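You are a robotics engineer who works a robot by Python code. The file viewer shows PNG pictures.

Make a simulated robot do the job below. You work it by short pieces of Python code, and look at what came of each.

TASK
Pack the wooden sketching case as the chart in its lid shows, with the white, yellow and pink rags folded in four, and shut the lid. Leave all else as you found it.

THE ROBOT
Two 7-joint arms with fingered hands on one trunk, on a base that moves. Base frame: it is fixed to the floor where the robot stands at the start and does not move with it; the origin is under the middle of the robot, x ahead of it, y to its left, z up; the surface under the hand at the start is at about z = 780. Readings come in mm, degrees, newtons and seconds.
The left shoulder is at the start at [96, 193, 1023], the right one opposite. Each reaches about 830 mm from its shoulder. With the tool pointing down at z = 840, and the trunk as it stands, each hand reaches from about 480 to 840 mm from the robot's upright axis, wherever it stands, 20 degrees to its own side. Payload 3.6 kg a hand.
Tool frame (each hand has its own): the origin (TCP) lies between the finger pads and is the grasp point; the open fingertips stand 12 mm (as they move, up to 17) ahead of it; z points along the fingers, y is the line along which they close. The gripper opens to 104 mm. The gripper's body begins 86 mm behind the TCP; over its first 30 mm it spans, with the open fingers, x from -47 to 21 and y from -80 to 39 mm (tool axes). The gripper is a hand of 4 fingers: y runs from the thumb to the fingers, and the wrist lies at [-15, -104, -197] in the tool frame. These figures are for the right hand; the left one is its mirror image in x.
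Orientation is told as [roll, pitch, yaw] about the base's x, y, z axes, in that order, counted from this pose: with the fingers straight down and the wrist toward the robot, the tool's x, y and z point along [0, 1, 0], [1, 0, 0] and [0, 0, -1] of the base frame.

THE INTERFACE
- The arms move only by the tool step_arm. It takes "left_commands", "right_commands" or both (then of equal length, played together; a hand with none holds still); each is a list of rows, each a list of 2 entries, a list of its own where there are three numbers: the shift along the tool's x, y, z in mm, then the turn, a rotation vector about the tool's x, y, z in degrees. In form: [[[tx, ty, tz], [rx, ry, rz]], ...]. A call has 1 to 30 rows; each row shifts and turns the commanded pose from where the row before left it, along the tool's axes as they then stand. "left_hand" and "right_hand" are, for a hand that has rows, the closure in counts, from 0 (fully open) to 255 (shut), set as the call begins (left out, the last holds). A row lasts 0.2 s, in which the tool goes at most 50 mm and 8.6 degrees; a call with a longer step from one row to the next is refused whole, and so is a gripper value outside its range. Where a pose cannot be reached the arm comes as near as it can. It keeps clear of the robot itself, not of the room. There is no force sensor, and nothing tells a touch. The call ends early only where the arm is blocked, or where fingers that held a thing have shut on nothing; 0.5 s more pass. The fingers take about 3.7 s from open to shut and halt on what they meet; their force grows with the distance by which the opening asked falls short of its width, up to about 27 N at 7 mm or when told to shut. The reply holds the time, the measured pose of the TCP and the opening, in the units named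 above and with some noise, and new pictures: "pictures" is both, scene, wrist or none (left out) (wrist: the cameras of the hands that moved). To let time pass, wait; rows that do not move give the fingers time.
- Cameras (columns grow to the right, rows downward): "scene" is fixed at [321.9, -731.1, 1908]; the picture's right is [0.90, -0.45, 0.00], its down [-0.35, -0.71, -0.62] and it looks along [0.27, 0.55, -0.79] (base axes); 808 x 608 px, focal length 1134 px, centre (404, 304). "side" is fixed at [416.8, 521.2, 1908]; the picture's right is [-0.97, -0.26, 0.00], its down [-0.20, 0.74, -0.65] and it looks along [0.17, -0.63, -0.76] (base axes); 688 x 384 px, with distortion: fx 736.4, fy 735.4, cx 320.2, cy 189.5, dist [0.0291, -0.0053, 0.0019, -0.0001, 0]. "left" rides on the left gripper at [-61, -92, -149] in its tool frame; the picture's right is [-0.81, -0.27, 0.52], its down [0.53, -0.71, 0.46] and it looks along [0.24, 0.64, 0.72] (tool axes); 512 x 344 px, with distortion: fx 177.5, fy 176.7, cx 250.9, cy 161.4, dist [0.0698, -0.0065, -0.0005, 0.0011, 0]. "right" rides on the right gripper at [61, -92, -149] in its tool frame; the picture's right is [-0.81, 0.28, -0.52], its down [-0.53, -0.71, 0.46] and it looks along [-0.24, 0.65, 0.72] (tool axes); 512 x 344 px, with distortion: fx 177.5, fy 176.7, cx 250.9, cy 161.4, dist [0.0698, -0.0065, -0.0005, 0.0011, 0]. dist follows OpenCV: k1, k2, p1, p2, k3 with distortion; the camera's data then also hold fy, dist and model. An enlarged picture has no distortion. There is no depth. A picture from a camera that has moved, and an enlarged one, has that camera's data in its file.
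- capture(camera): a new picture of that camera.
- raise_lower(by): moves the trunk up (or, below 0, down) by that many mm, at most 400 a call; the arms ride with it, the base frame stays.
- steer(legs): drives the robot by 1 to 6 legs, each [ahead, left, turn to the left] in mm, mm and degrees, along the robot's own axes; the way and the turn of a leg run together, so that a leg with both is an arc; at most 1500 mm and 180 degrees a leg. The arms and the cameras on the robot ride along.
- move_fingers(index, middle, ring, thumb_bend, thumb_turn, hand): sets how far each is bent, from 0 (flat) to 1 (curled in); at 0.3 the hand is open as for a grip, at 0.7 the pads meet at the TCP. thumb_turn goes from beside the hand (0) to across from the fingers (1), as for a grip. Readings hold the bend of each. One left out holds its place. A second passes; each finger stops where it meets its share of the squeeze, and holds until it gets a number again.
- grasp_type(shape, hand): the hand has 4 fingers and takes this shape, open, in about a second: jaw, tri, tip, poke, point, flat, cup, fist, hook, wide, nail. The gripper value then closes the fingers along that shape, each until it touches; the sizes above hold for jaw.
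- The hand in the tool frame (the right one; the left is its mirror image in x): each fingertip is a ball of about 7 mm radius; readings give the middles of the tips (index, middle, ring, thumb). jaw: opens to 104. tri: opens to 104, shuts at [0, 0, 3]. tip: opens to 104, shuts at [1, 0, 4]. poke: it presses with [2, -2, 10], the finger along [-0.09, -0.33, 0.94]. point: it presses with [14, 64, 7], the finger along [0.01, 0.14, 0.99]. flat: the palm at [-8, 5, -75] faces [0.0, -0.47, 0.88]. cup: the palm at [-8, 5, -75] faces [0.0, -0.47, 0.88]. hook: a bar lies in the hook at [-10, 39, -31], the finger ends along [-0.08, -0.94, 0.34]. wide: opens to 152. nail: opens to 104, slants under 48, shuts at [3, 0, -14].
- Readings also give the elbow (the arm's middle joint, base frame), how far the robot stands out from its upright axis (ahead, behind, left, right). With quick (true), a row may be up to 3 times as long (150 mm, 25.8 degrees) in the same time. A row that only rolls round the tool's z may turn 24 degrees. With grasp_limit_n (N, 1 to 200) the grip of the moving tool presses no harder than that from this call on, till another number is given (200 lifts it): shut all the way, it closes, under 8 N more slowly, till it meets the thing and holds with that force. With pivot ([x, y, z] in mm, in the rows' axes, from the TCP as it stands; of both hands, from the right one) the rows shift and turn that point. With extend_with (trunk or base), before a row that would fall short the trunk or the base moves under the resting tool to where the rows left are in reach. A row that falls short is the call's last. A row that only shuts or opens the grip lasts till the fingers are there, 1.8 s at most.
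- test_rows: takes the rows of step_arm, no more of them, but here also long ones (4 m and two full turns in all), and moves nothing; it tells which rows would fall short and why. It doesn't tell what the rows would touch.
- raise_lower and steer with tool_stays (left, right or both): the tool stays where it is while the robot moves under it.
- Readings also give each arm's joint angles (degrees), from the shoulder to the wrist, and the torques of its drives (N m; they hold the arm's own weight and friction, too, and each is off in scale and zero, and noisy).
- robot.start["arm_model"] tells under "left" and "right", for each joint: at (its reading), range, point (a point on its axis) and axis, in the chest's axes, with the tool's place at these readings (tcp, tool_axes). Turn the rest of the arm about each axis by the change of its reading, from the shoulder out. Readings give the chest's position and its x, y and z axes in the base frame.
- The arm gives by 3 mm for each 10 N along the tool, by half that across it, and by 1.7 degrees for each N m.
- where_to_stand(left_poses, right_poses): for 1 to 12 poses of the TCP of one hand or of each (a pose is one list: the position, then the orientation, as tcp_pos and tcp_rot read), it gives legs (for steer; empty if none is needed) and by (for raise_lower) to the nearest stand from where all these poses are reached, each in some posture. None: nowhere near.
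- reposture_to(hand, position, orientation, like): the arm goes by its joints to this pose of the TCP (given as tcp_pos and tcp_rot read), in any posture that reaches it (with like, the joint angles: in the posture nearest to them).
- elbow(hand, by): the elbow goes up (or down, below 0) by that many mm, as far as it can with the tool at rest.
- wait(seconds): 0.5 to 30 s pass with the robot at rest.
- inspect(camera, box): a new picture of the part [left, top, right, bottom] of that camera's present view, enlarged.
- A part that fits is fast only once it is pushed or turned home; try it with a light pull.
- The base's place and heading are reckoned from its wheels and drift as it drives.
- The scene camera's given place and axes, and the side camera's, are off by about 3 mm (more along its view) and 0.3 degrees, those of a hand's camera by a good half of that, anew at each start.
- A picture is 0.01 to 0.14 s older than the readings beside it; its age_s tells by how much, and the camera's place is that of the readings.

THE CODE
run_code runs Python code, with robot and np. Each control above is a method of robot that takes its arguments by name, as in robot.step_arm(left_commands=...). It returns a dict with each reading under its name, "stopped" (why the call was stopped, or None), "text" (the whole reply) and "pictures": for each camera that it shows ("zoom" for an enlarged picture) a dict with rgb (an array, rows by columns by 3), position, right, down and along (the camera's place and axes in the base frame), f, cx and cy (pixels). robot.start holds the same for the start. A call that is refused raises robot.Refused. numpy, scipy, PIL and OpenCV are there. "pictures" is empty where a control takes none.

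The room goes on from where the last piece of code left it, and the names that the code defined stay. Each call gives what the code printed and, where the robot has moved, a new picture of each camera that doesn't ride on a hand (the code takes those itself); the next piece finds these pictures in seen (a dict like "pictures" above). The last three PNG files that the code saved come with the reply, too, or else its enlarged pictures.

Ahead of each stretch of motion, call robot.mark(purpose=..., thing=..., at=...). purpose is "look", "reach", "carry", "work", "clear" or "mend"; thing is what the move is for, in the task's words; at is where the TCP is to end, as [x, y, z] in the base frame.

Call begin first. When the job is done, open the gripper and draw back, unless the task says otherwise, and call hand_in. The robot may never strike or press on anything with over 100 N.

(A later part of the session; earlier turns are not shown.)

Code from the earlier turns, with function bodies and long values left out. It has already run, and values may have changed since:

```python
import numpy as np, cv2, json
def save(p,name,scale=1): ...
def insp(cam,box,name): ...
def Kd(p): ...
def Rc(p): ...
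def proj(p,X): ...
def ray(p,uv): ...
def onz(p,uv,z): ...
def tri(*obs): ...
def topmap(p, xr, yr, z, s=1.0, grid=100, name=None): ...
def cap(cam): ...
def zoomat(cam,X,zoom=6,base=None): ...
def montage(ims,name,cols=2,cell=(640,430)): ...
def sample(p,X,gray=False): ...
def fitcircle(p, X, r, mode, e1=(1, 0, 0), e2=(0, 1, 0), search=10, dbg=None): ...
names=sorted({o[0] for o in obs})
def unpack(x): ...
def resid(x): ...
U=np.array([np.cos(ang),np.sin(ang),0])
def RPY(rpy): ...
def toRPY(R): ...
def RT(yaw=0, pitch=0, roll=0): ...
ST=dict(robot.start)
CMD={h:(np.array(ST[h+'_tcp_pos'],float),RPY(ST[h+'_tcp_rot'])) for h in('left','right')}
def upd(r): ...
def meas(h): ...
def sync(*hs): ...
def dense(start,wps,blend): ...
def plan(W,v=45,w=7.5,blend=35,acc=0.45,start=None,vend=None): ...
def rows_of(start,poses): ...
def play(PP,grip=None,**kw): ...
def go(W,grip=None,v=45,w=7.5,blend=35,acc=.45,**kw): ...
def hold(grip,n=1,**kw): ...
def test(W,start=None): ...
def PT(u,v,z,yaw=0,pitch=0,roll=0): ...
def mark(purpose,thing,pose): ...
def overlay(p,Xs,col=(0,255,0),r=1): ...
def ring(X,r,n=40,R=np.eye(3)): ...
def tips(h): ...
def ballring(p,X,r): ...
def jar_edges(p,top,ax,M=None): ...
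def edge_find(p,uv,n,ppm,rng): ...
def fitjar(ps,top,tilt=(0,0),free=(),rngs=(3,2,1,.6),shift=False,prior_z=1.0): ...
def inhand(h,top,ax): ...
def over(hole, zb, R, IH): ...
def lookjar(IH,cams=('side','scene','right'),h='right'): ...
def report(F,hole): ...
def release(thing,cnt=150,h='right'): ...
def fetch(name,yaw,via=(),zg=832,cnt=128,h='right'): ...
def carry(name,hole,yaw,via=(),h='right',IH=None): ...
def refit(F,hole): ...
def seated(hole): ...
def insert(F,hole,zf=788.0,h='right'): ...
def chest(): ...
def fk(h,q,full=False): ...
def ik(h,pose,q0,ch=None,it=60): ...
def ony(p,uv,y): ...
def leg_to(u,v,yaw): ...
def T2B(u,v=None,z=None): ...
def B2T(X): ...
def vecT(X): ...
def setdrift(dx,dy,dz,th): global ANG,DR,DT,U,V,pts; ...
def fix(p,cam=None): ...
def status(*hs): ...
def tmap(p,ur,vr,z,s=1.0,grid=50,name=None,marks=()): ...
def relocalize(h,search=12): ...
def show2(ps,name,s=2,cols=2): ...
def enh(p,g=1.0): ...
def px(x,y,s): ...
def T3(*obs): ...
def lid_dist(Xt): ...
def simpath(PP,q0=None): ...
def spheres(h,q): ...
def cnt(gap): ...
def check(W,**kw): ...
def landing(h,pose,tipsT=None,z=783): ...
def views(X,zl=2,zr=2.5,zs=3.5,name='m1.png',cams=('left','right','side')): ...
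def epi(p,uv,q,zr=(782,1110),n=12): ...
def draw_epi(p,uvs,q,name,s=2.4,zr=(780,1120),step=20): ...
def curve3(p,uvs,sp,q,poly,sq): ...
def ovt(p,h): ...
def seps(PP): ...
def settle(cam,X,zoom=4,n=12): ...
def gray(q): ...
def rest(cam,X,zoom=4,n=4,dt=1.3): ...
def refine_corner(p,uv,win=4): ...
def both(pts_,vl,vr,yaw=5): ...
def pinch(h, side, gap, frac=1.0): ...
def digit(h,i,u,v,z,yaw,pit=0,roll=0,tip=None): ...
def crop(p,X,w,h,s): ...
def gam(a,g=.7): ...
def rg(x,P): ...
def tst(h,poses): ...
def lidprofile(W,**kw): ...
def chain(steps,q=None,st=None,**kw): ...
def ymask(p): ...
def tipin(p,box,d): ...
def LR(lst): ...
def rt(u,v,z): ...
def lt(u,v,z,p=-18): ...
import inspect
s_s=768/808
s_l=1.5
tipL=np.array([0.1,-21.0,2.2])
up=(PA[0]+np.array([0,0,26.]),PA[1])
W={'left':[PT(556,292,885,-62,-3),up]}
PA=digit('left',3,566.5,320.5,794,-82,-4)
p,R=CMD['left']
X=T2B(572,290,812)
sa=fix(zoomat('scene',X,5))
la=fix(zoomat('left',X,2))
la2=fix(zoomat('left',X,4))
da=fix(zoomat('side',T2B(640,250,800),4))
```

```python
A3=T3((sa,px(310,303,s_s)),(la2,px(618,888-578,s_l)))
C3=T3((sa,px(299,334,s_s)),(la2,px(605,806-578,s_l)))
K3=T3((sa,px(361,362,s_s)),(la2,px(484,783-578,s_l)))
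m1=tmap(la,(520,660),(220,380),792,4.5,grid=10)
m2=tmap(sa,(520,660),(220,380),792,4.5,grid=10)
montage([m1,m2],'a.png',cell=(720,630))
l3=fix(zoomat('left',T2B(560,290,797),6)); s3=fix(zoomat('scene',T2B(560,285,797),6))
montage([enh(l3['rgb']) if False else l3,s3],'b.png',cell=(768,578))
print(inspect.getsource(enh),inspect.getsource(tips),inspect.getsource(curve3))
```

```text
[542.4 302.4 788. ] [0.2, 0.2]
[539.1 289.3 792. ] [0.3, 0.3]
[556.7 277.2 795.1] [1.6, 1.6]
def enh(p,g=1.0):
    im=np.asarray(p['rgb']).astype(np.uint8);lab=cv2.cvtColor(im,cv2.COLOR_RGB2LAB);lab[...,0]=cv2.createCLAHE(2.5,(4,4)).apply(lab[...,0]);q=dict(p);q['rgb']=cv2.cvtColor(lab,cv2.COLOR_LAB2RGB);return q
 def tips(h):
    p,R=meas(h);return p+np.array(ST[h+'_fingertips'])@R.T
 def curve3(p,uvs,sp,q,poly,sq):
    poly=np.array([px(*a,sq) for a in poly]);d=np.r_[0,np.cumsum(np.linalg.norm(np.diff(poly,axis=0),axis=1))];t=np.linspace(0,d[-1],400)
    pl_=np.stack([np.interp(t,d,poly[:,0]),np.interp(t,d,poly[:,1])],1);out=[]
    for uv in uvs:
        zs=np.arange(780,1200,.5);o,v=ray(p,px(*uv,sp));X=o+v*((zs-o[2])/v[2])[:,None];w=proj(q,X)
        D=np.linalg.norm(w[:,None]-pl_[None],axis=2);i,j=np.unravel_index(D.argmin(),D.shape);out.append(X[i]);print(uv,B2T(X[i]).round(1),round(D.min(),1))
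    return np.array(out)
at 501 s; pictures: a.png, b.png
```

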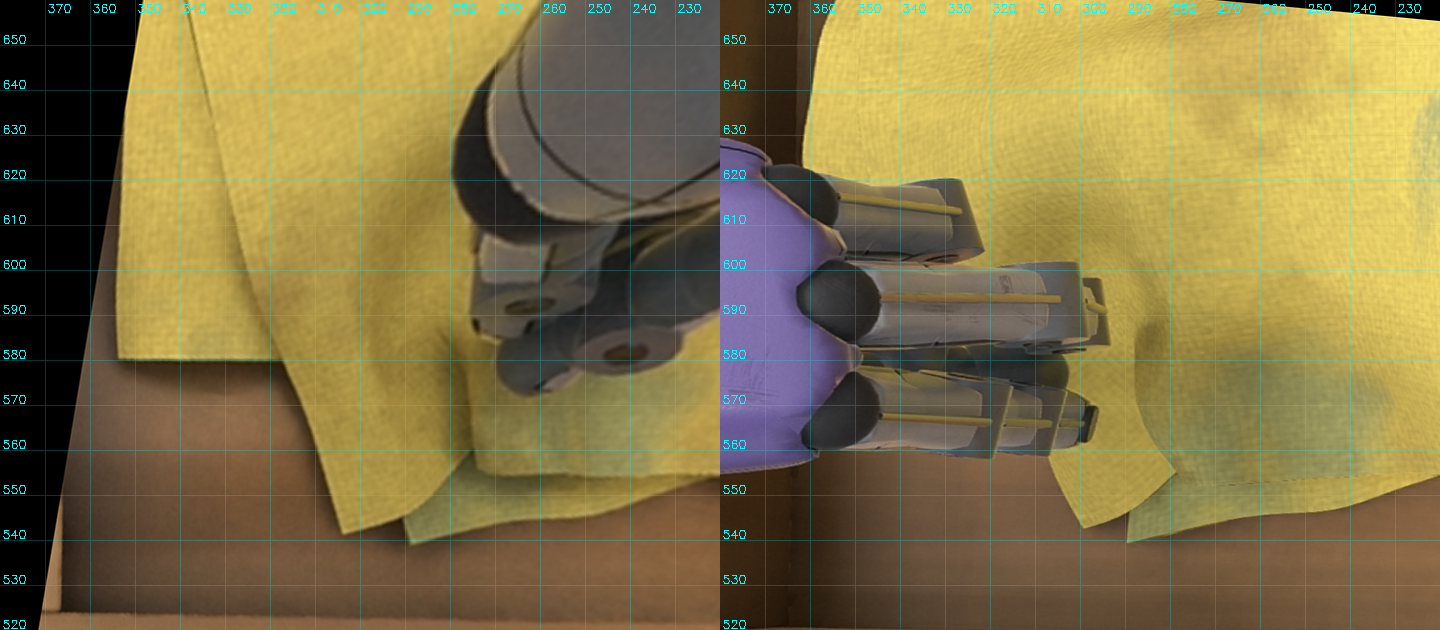

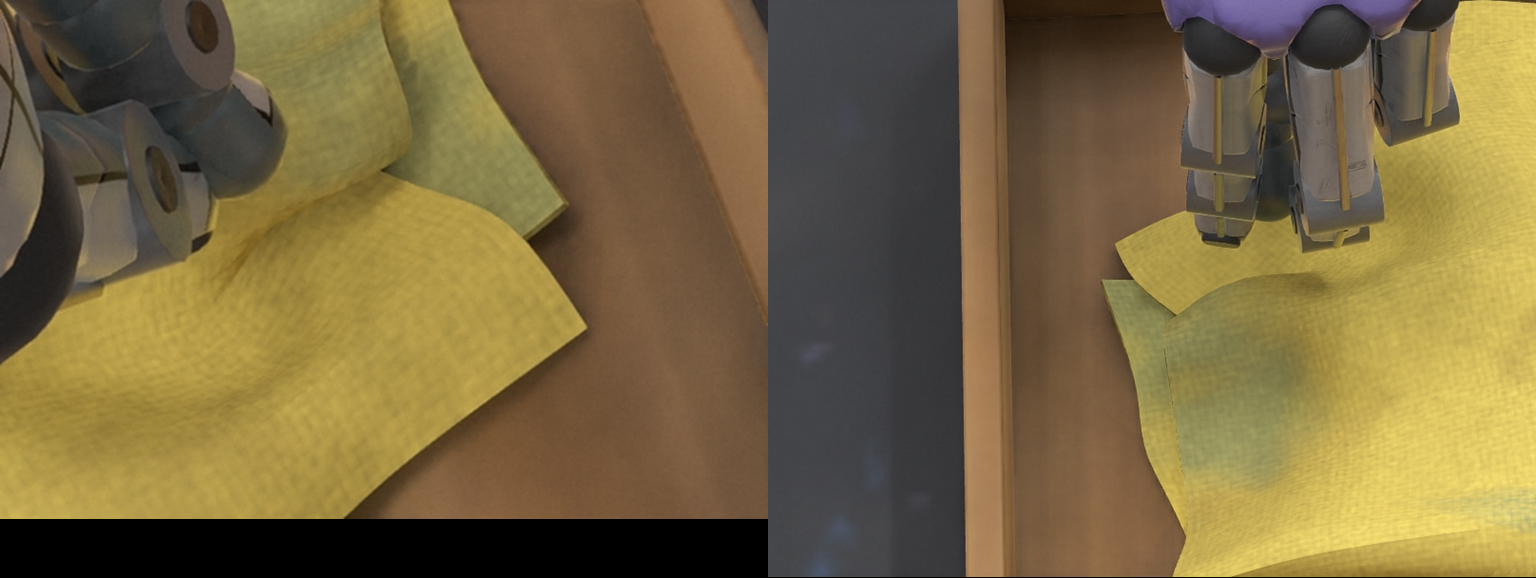

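```python
curve3(la2,[(484,205),(497,185),(495,150),(481,105),(478,70),(462,25),(452,2)],s_l,sa,[(361,362),(357,375),(362,420),(366,480),(370,545),(362,575)],s_s)
l4=fix(zoomat('left',T2B(565,255,802),6)); s4=fix(zoomat('scene',T2B(565,255,800),6))
montage([enh(l4),enh(s4)],'a.png',cell=(768,578))
```

```text
(484, 205) [558.3 277.5 795.1] 13.0
(497, 185) [554.6 274.9 795.6] 0.6
(495, 150) [554.4 264.8 791.1] 0.2
(481, 105) [554.6 253.6 791.1] 0.2
(478, 70) [554.6 241.  785.6] 0.2
(462, 25) [554.6 229.5 787.6] 0.2
(452, 2) [554.6 224.3 790.1] 0.1
at 501 s; pictures: a.png
```

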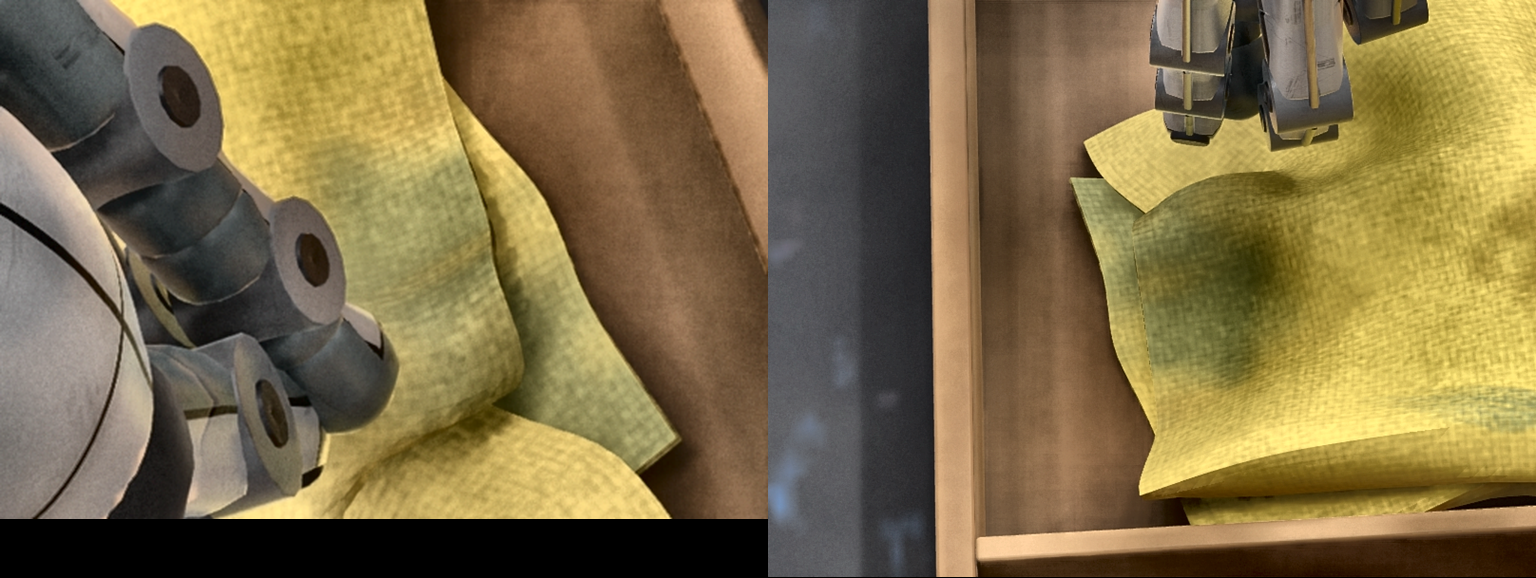

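```python
def thumbtip(g): return np.array([0.1,-(g/2+6.3),3.0-0.03*g])
yw=-73; e=np.array([np.cos(np.radians(yw)),np.sin(np.radians(yw))])
t0=np.array([559,302.]); t1=t0-23*e
def TH(uv,z,pit,g,roll=4): return digit('left',3,uv[0],uv[1],z,yw,pit,roll,tip=thumbtip(g))
W={'left':[TH(t0,812,-15,40),TH(t0,794,-15,40)]}
check(W)
print(t1,t1+54*e)
mark('mend','yellow rag',TH(t0,794,-15,40))
go(W,{'left':cnt(40)},v=[9,7],w=4,blend=8)
status('left'); print([B2T(t).round(1) for t in tips('left')])
go({'left':[TH(t1,794,-15,40)]},v=9)
status('left'); print([B2T(t).round(1) for t in tips('left')])
X=T2B(562,300,795)
sa=fix(zoomat('scene',X,6)); la2=fix(zoomat('left',X,3.5))
montage([sa,la2],'a.png',cell=(768,578))
```

```text
{'ik': 0, 'lid': 130, 'arms': 413, 'wall': 450, 'q': {'left': array([ 126.,   92., -102.,   56.,  147.,  -96., -113.])}, 'elb': {'left': array([ 313.,  230., 1016.])}} every row is in reach
[552.27545079 323.99500939] [568.06352285 272.35455257]
left T [567.  278.9 805.4] rpy [  4.2 -14.9 -72.9] err [0.9 0.8 2.9] [ 0.1 -0.2  0.1] gap 39.4 q [125.3, 92.1, -100.8, 55.8, 146.8, -96.0, -113.0] elb [ 314.  230. 1016.]
t 503.0 stopped None
[array([566.8, 250.4, 807.3]), array([584.8, 254.8, 808.9]), array([580.5, 306.1, 858.4]), array([560.9, 304.1, 796.1])]
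left T [561.6 297.8 805.1] rpy [  4.2 -15.2 -73.2] err [ 2.2 -2.3  2.6] [-0.2 -0.2 -0.2] gap 38.6 q [123.8, 88.9, -101.4, 46.5, 148.1, -100.8, -117.4] elb [ 332.  228. 1015.]
t 504.5 stopped None
[array([561.2, 269.4, 807.2]), array([579.2, 273.6, 808.8]), array([575.1, 325.2, 858. ]), array([553.9, 320.2, 795.6])]
at 504 s; pictures: scene, side, a.png
```

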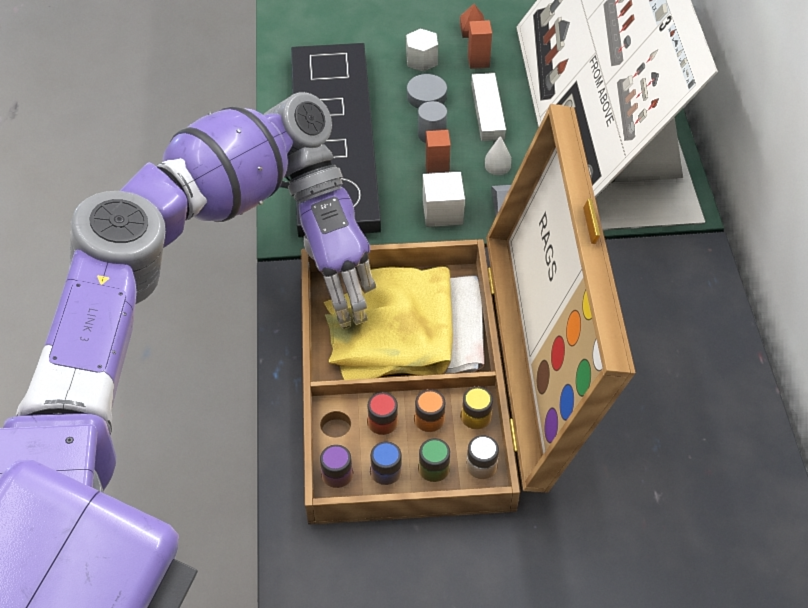

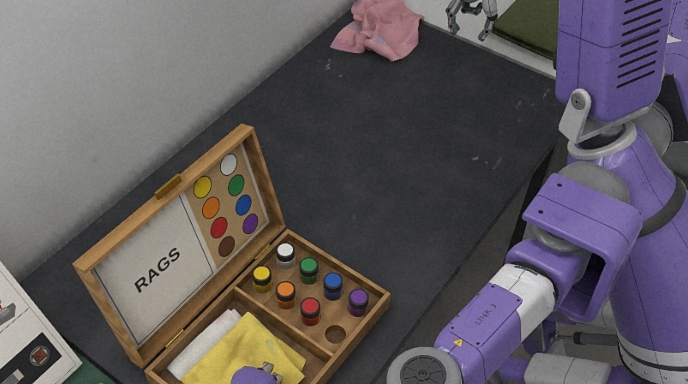

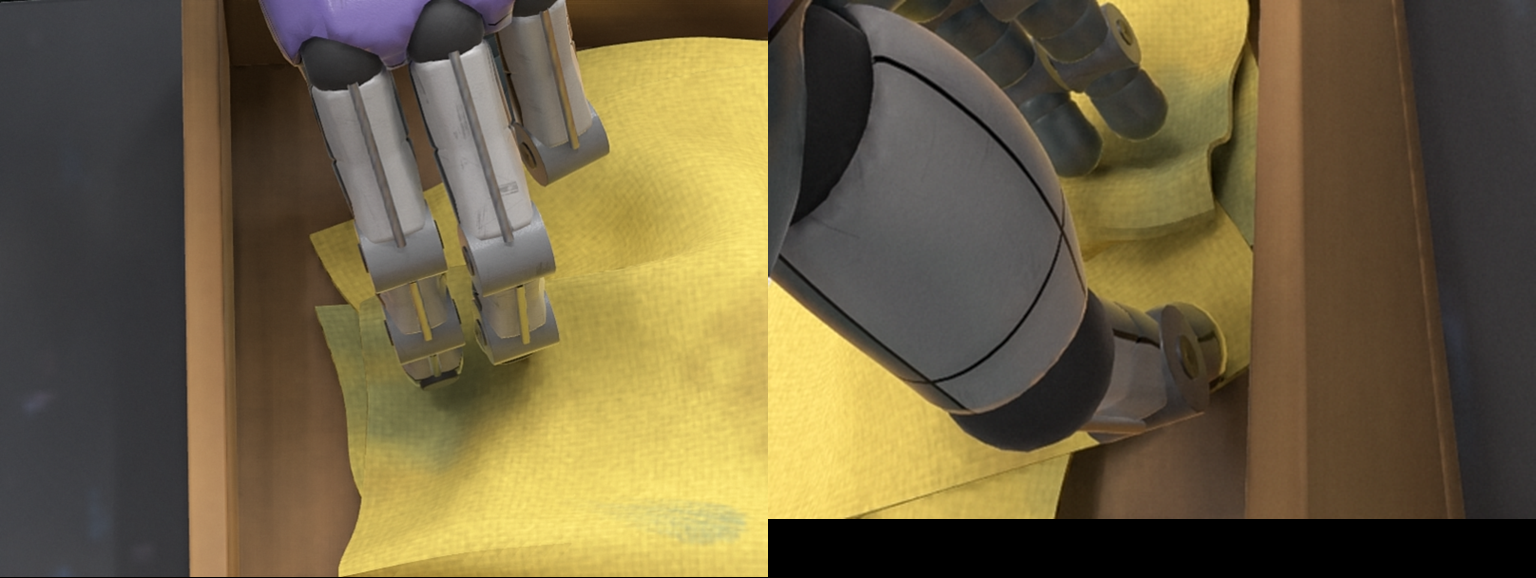

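```python
f=t1+53*e
poses=[TH(t1-0.5*e,794,-10,40),TH(t1-0.5*e,794,-7,40)]
play({'left':poses})
status('left'); print([B2T(t).round(1) for t in tips('left')])
poses=[]
for k in range(9):
    g=max(0,39-5.6*(k+1.0)); d=g+13
    pit=-min(15,np.degrees(np.arcsin(min(1,6.2/d))))
    poses.append(TH(f-d*e,793.5,pit,g))
play({'left':poses},{'left':255},grasp_limit_n=200)
status('left'); print([B2T(t).round(1) for t in tips('left')])
p,R=CMD['left']
go({'left':[(p+np.array([0,0,38.])+8*U,R)]},v=20)
status('left')
X=T2B(572,285,822)
sa=fix(zoomat('scene',X,5)); la=fix(zoomat('left',X,2)); la2=fix(zoomat('left',X,4)); da=fix(zoomat('side',T2B(640,250,800),4))
montage([sa,la,la2,da],'a.png',cell=(768,578))
```

```text
left T [561.4 297.  802.4] rpy [  4.2  -7.3 -73.3] err [ 1.9 -2.7  3.4] [-0.3 -0.2 -0.3] gap 42.5 q [126.0, 92.9, -97.8, 57.5, 137.6, -94.8, -111.3] elb [ 310.  229. 1018.]
t 505.4 stopped None
[array([561. , 268.5, 800.7]), array([579. , 272.5, 802.2]), array([577.1, 317.2, 857.9]), array([553.4, 325.2, 796. ])]
left T [565.8 280.1 798.4] rpy [  4.1 -15.  -73. ] err [ 0.6 -0.4  0.4] [-0.  -0.1 -0. ] gap 6.2 q [123.1, 91.6, -100.5, 54.9, 147.8, -95.8, -114.4] elb [ 317.  230. 1016.]
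t 507.8 stopped None
[array([565.5, 268.6, 797.3]), array([577.9, 279.7, 799.9]), array([578.9, 307.1, 861.7]), array([563.4, 278.6, 800.8])]
left T [574.7 280.3 834.9] rpy [  4.1 -15.  -73.1] err [ 1.5 -0.3 -1.1] [-0.  -0.1 -0.1] gap 0.0 q [126.0, 91.3, -94.8, 54.5, 143.6, -99.8, -108.6] elb [ 320.  230. 1020.]
t 509.6 stopped None
at 510 s; pictures: scene, side, a.png
```

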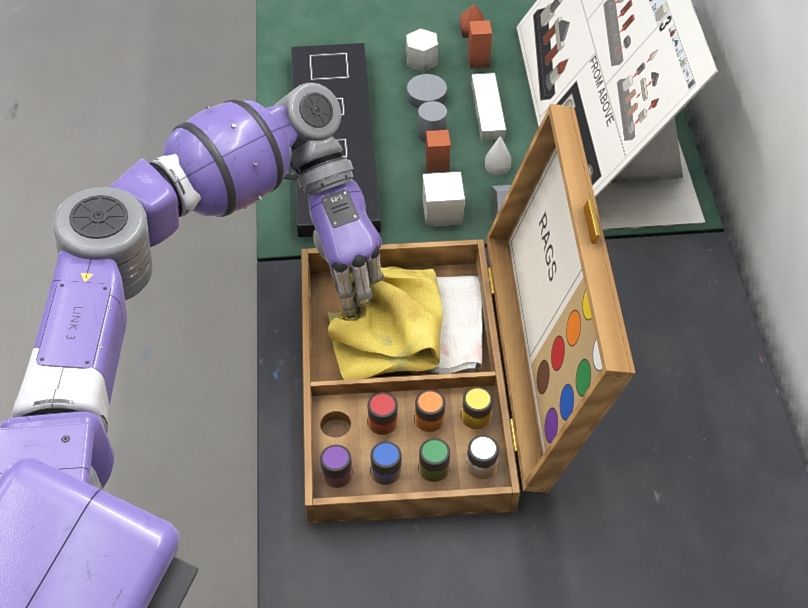

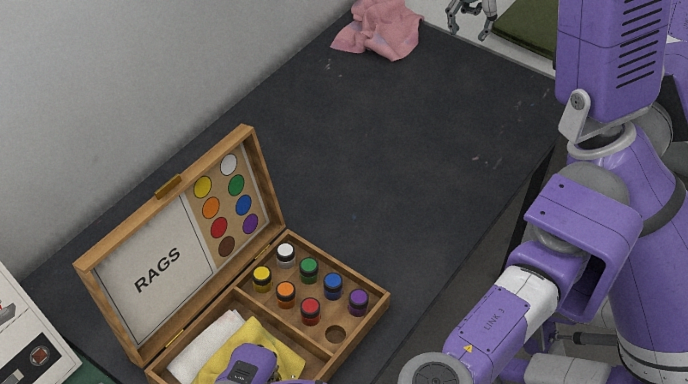

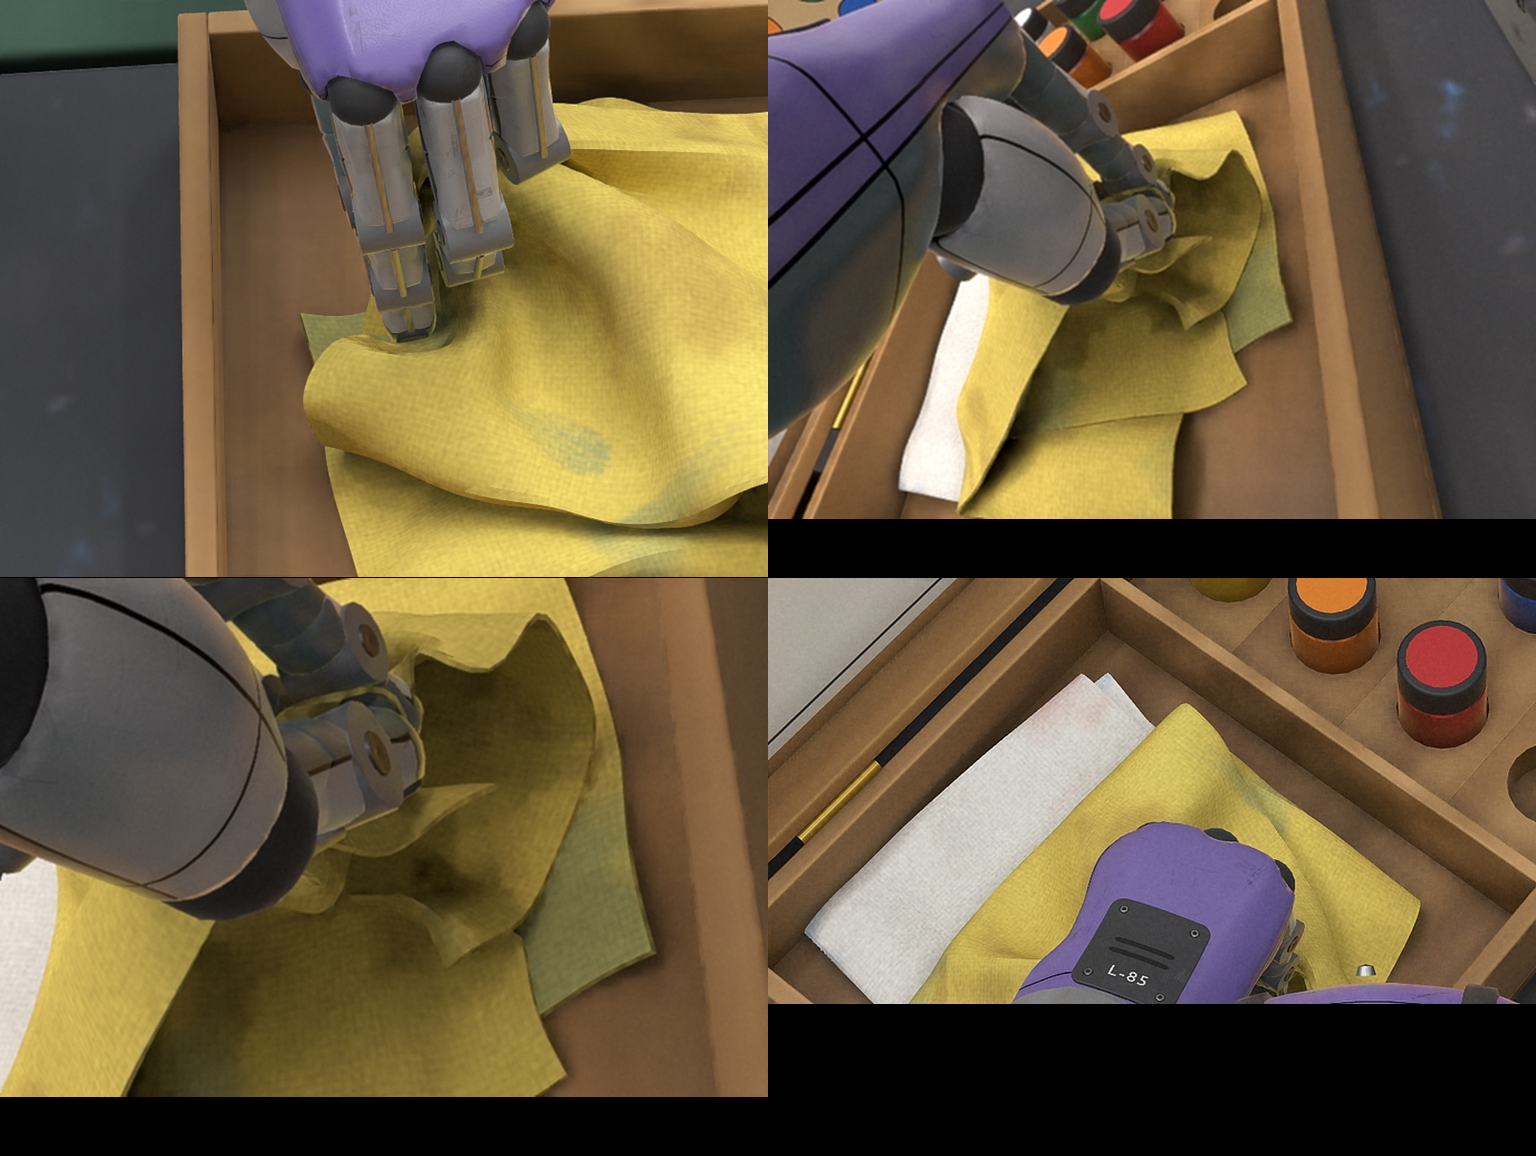

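```python
W={'left':[PT(612,275,925,-66,-12),PT(600,262,1040,-58,-15),PT(585,240,1120,-52,-18)]}
check(W)
for e_ in [PT(570,200,1205,-50,-25),PT(570,200,1205,-35,-30),PT(560,150,1215,-55,-20)]:
    check({'left':W['left']+[e_,PT(640,-100,1215,-80,-12),PT(705,-350,1138,-105,0)]})
```

```text
{'ik': np.float64(6.9), 'lid': 125, 'arms': 412, 'wall': 418, 'q': {'left': array([ 168.,   83.,  -77.,   58.,  123., -113.,  -49.])}, 'elb': {'left': array([ 344.,  223., 1072.])}} every row is in reach
{'ik': np.float64(8.5), 'lid': 125, 'arms': 202, 'wall': 278, 'q': {'left': array([155.,   5., -74.,  48., 131., -97., -44.])}, 'elb': {'left': array([ 570.,  -84., 1179.])}} every row is in reach
{'ik': np.float64(3.7), 'lid': 125, 'arms': 202, 'wall': 278, 'q': {'left': array([155.,   5., -74.,  48., 131., -97., -44.])}, 'elb': {'left': array([ 570.,  -84., 1179.])}} every row is in reach
{'ik': np.float64(9.8), 'lid': 125, 'arms': 202, 'wall': 278, 'q': {'left': array([155.,   5., -74.,  48., 130., -97., -44.])}, 'elb': {'left': array([ 571.,  -85., 1178.])}} left hand would fall short: row 20, 21, 22, 23, 24 (row 20: joint 2 at its end (1 is at the shoulder); short by 11.0 mm and 1.0 degrees; another posture of the arm reaches the last pose; with extend_with the robot looks for a place from which the rows are in r
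at 510 s; pictures: scene, side
```

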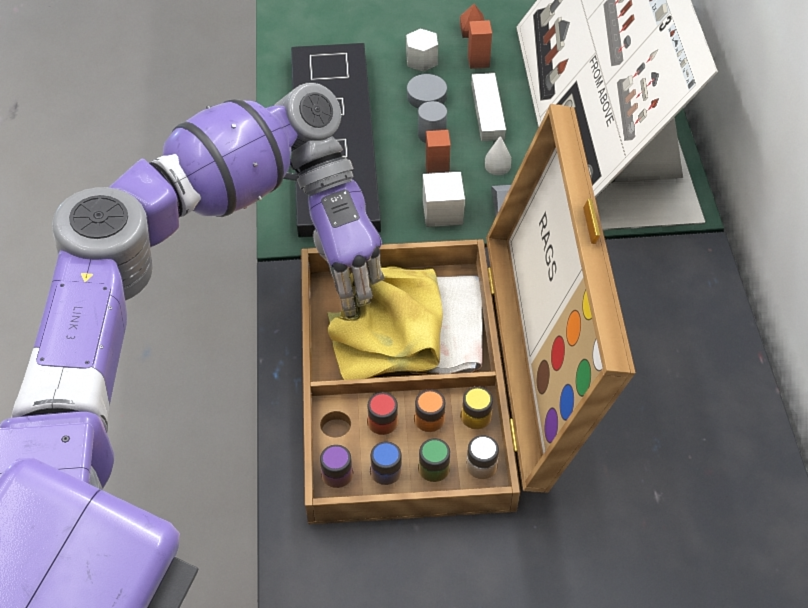

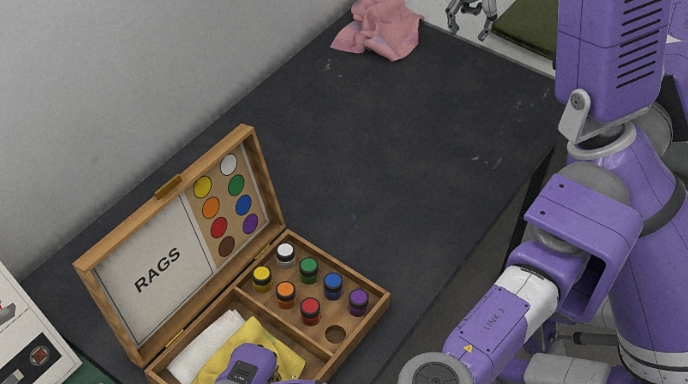

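```python
W={'left':[PT(610,272,925,-60,-13),PT(598,262,1040,-45,-18),PT(590,250,1090,-38,-22)]}
check(W)
mark('carry','yellow rag',W['left'][-1])
go(W,v=32,w=6)
status('left')
X=T2B(595,262,930)
sa=fix(zoomat('scene',X,2.2)); la=fix(cap('left')); ra=fix(zoomat('right',X,4)); da=fix(zoomat('side',T2B(620,250,850),2.5))
montage([sa,la,ra,da],'a.png',cell=(768,578))
```

```text
{'ik': 0, 'lid': 126, 'arms': 413, 'wall': 421, 'q': {'left': array([ 152.,   93.,  -65.,   70.,  122., -100.,  -43.])}, 'elb': {'left': array([ 302.,  230., 1038.])}} every row is in reach
left T [ 589.7  249.7 1089.2] rpy [ -0.1 -22.1 -38.3] err [-0.3 -0.3 -0.8] [-0.1  0.  -0.4] gap 0.0 q [144.7, 93.2, -59.2, 70.2, 123.1, -99.3, -43.1] elb [ 300.  230. 1039.]
t 512.4 stopped None
at 515 s; pictures: scene, side, a.png
```

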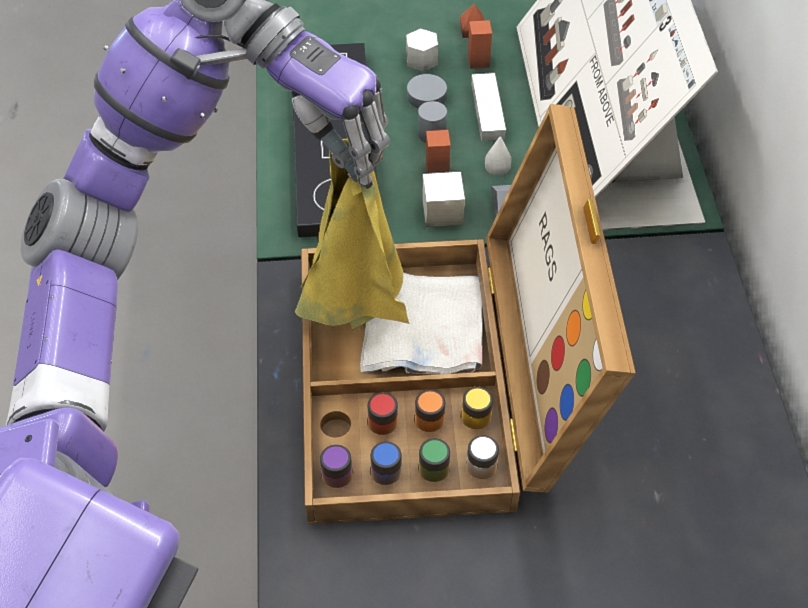

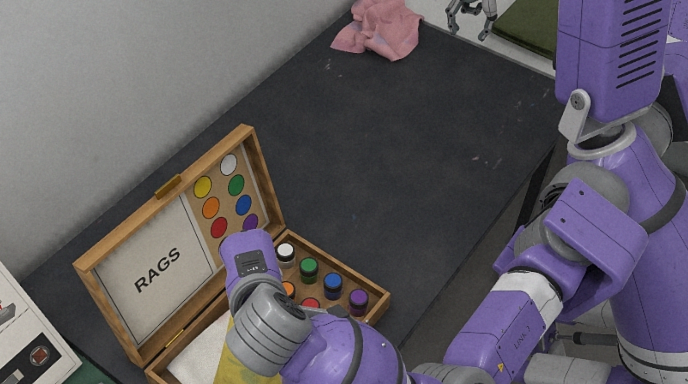

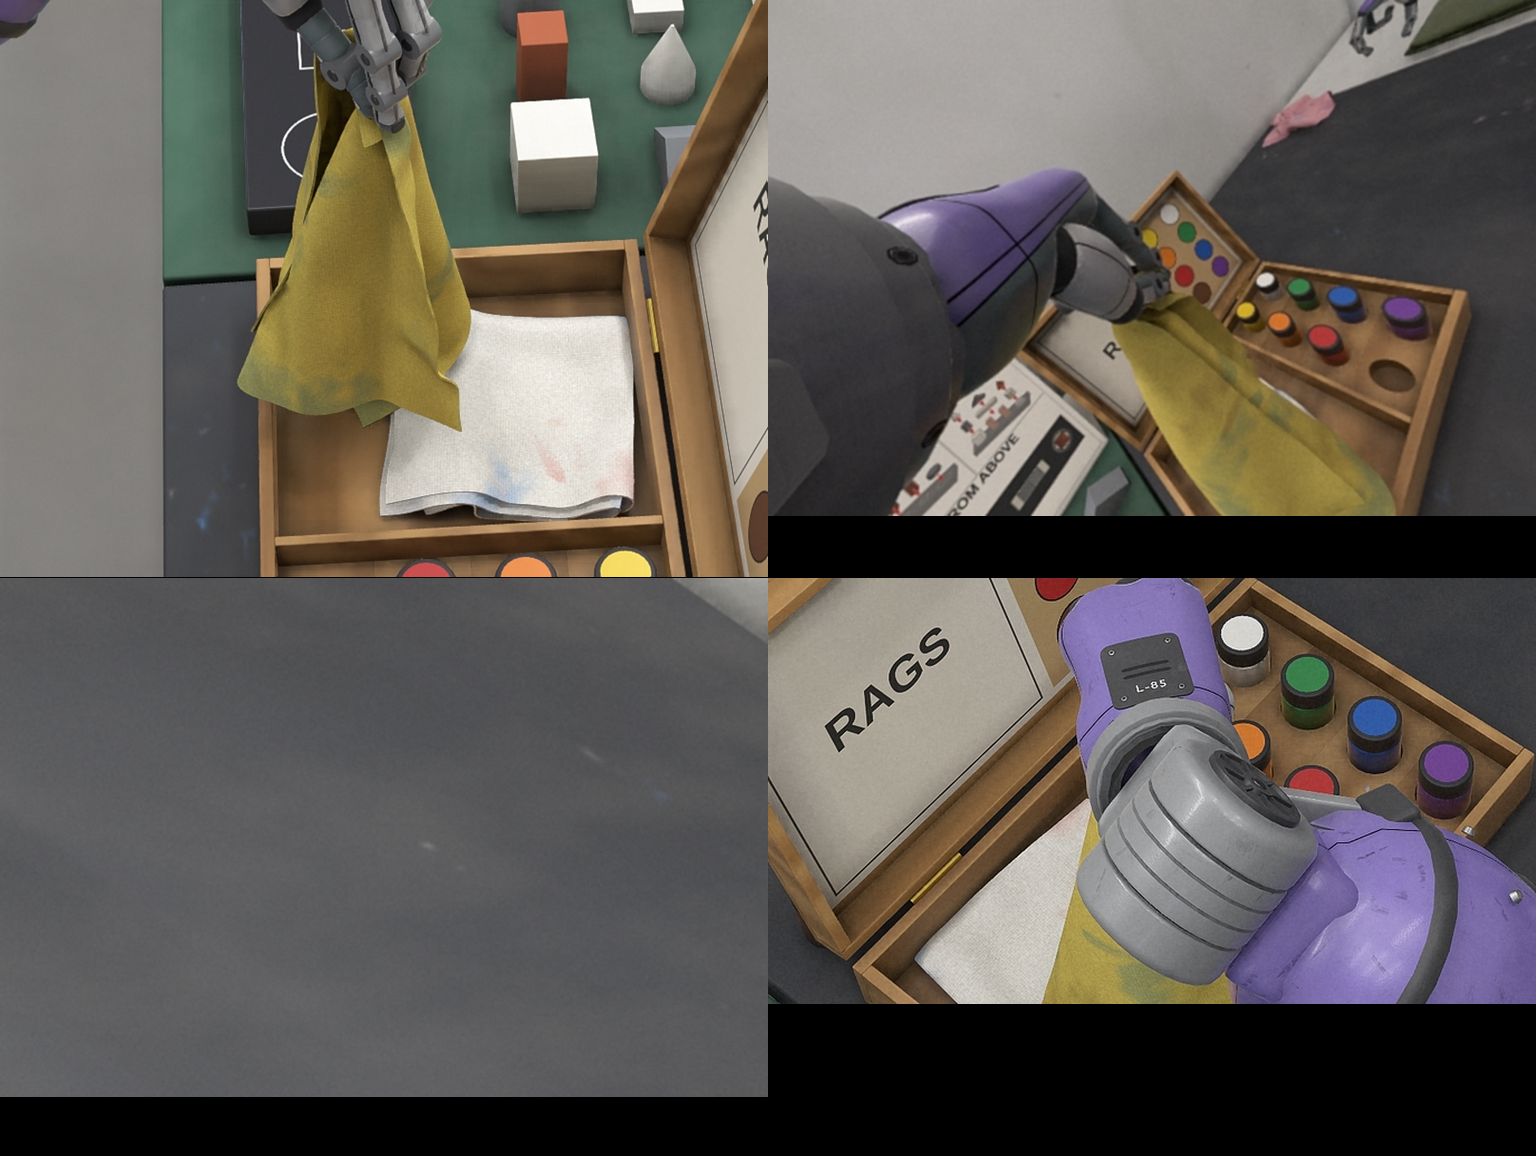

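```python
s1=fix(zoomat('scene',T2B(585,250,1070),5)); s2=fix(zoomat('scene',T2B(595,255,900),4)); l1=fix(zoomat('left',T2B(590,250,1075),4)); l2=fix(zoomat('left',T2B(580,270,950),2))
montage([enh(s1),enh(s2),enh(l1),enh(l2)],'a.png',cell=(768,578))
```

```text
at 515 s; pictures: a.png
```

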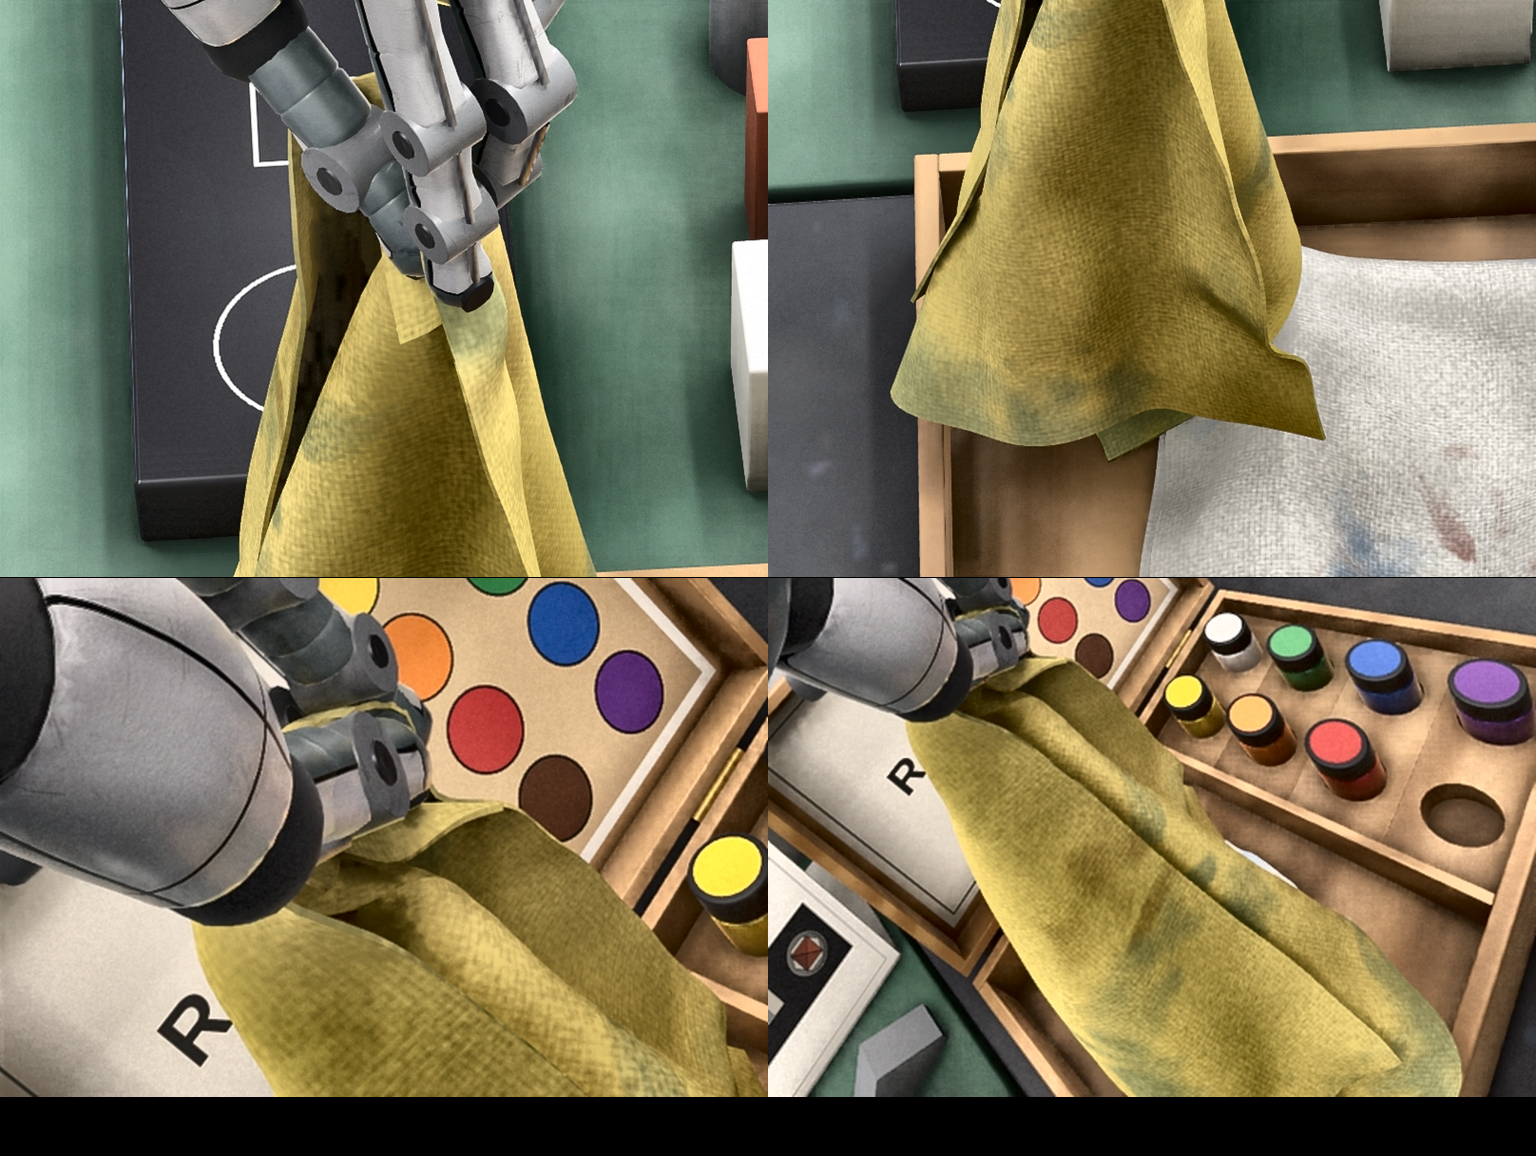

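```python
Wl=[PT(572,215,1205,-36,-28),PT(610,-40,1212,-68,-16),PT(690,-270,1165,-97,-4),PT(705,-350,1138,-105,0)]
p0,R0=CMD['right']
Wr=[CMD['right'],PT(716,-590,925,5,0,22),PT(722,-530,965,-7,0,48),PT(725,-490,975,-12,0,58)]
W={'left':Wl,'right':Wr}
s,t=check(W,v=[34,40,34,20],w=6,blend=[45,80,50])
if 'short' not in t and s['arms']>15:
    mark('carry','yellow rag',Wl[-1])
    go(W,{'right':cnt(38)},v=[34,40,34,20],w=6,blend=[45,80,50],acc=.25)
    status()
    rest('side',T2B(730,-360,930),3,n=4,dt=1.5)
    o=views(T2B(730,-360,930),1.5,1.6,3,'a.png')
```

```text
{'ik': 0, 'lid': 189, 'arms': 180, 'wall': 278, 'q': {'left': array([ 151.,    3.,  -64.,   48.,  122., -101.,  -42.]), 'right': array([  0.,  89.,  43., 125.,  95., -29.,  82.])}, 'elb': {'left': array([ 578.,  -91., 1164.]), 'right': array([ 327., -780., 1022.])}} every row is in reach
left T [ 703.7 -350.6 1138.2] rpy [ 1.000e-01  1.000e-01 -1.049e+02] err [-1.3 -0.6  0.2] [ -6.6  -7.6 -11.1] gap 0.0 q [151.6, 3.5, -64.7, 48.6, 122.3, -100.2, -41.4] elb [ 578.  -90. 1166.]
right T [ 725.  -491.1  974.9] rpy [ 67.3   9.4 -18.2] err [ 0.  -1.1 -0.1] [13.   2.1 -7. ] gap 38.6 q [2.0, 89.0, 41.4, 125.2, 93.8, -29.6, 83.1] elb [ 327. -781. 1022.]
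t 520.3 stopped None
change 66 522.9
at 523 s; pictures: scene, side, a.png
```

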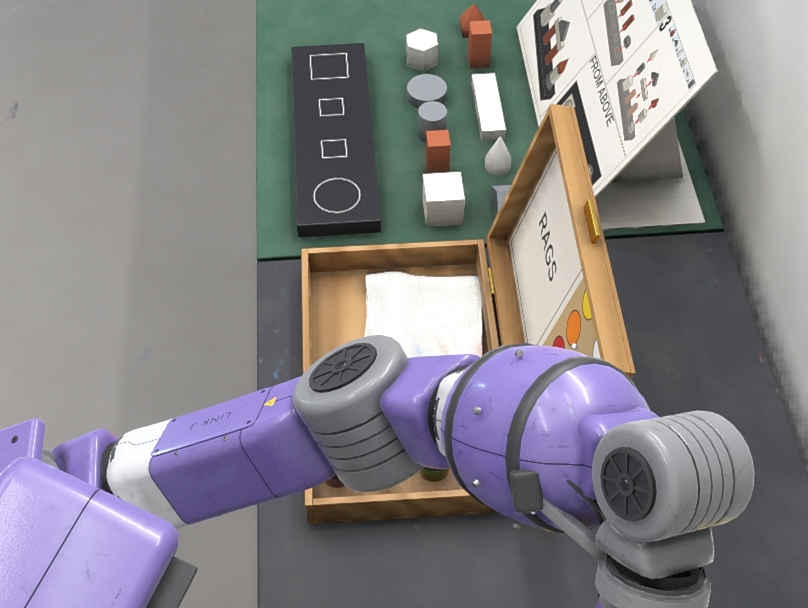

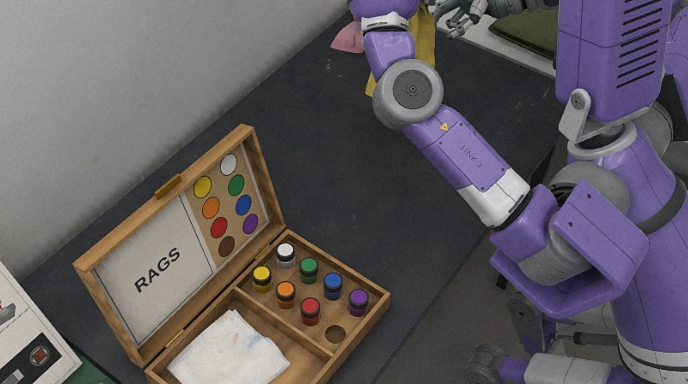

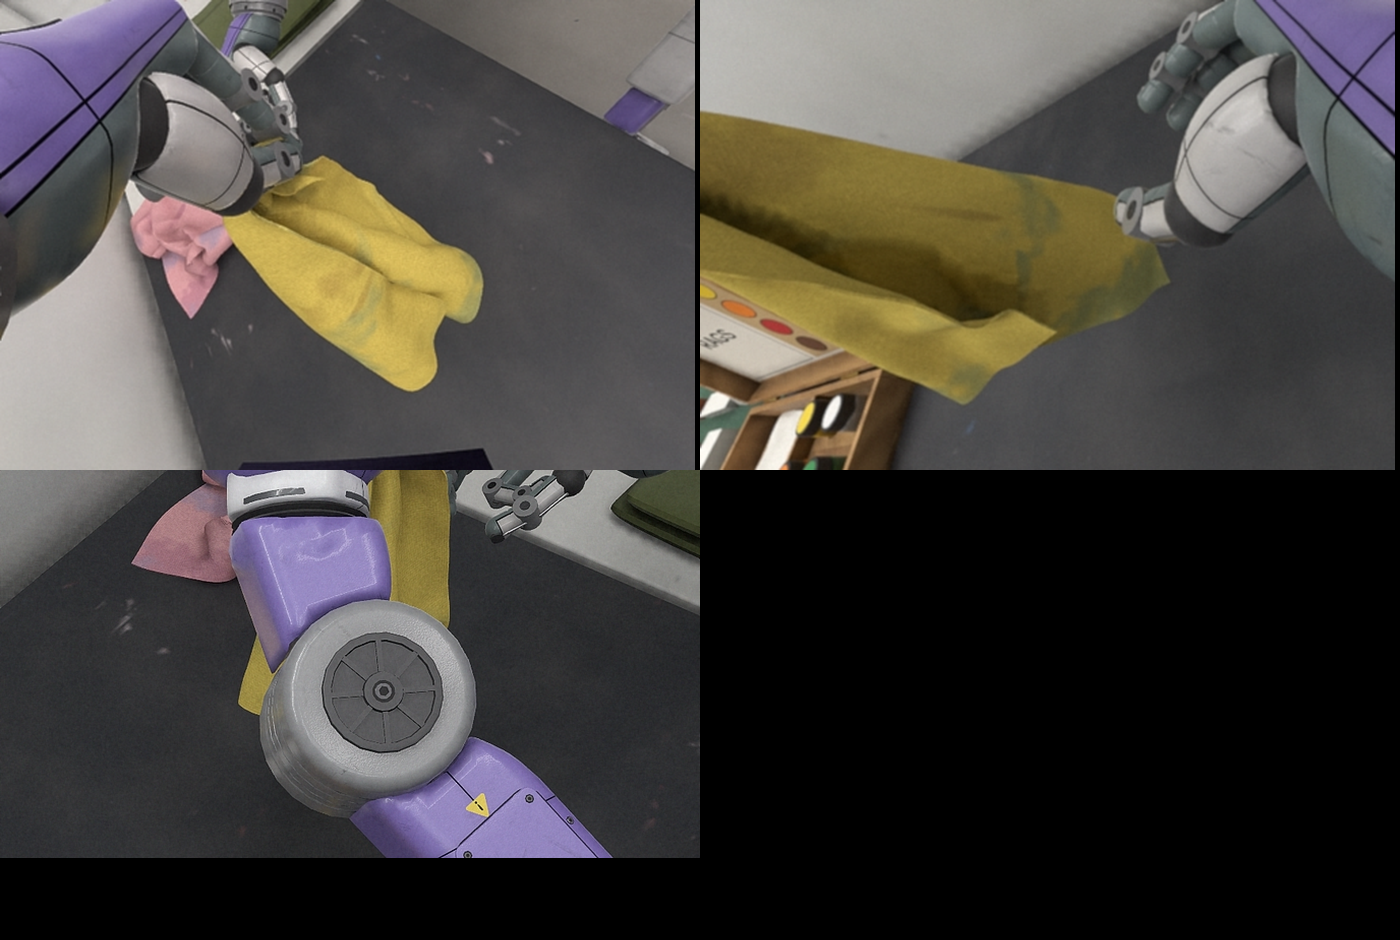

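```python
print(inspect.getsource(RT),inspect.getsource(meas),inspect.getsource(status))
R0=np.array([[0,1,0],[1,0,0],[0,0,-1.]])
import types
used=set()
for n_,f_ in list(globals().items()):
    if isinstance(f_,types.FunctionType):
        def names(c):
            s_=set(c.co_names)
            for k_ in c.co_consts:
                if isinstance(k_,types.CodeType): s_|=names(k_)
            return s_
        used|={x for x in names(f_.__code__) if x in globals() and not isinstance(globals()[x],(types.FunctionType,types.ModuleType))}
print(sorted(used))
status()
```

```text
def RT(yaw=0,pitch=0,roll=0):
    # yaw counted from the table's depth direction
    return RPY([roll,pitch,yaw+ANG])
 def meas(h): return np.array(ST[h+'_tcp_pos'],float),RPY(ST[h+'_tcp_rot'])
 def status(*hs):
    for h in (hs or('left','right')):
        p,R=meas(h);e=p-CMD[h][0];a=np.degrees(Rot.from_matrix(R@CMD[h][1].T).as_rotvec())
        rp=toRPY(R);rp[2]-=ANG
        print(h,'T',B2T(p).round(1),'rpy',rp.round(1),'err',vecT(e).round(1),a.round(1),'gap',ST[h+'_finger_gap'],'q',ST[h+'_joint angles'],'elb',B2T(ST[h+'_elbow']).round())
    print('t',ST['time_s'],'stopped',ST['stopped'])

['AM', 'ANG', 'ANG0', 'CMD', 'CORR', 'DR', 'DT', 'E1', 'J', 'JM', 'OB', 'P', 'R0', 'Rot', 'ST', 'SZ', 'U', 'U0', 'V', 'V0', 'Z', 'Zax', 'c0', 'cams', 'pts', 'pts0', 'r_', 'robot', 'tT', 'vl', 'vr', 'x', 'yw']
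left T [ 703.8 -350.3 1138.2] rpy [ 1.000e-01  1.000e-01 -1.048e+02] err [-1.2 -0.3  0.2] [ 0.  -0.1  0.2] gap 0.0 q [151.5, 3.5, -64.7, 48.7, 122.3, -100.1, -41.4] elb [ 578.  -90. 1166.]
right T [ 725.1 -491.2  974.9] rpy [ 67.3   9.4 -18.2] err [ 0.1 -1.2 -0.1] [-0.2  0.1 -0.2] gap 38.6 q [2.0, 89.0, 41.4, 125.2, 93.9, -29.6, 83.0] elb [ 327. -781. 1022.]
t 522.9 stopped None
at 523 s; pictures: none, as the robot has not moved
```

```python
lf=fix(cap('left')); rf=fix(cap('right'))
l1=fix(zoomat('left',T2B(690,-380,900),3)); r1=fix(zoomat('right',T2B(690,-370,880),1.5))
montage([enh(lf),enh(rf),enh(l1),enh(r1)],'a.png',cell=(768,520))
print(B2T(lf['position']),B2T(rf['position']))
```

```text
[ 668.55116791 -244.97752324 1287.23029804] [ 621.67094539 -576.36840285 1101.70166452]
at 523 s; pictures: a.png
```

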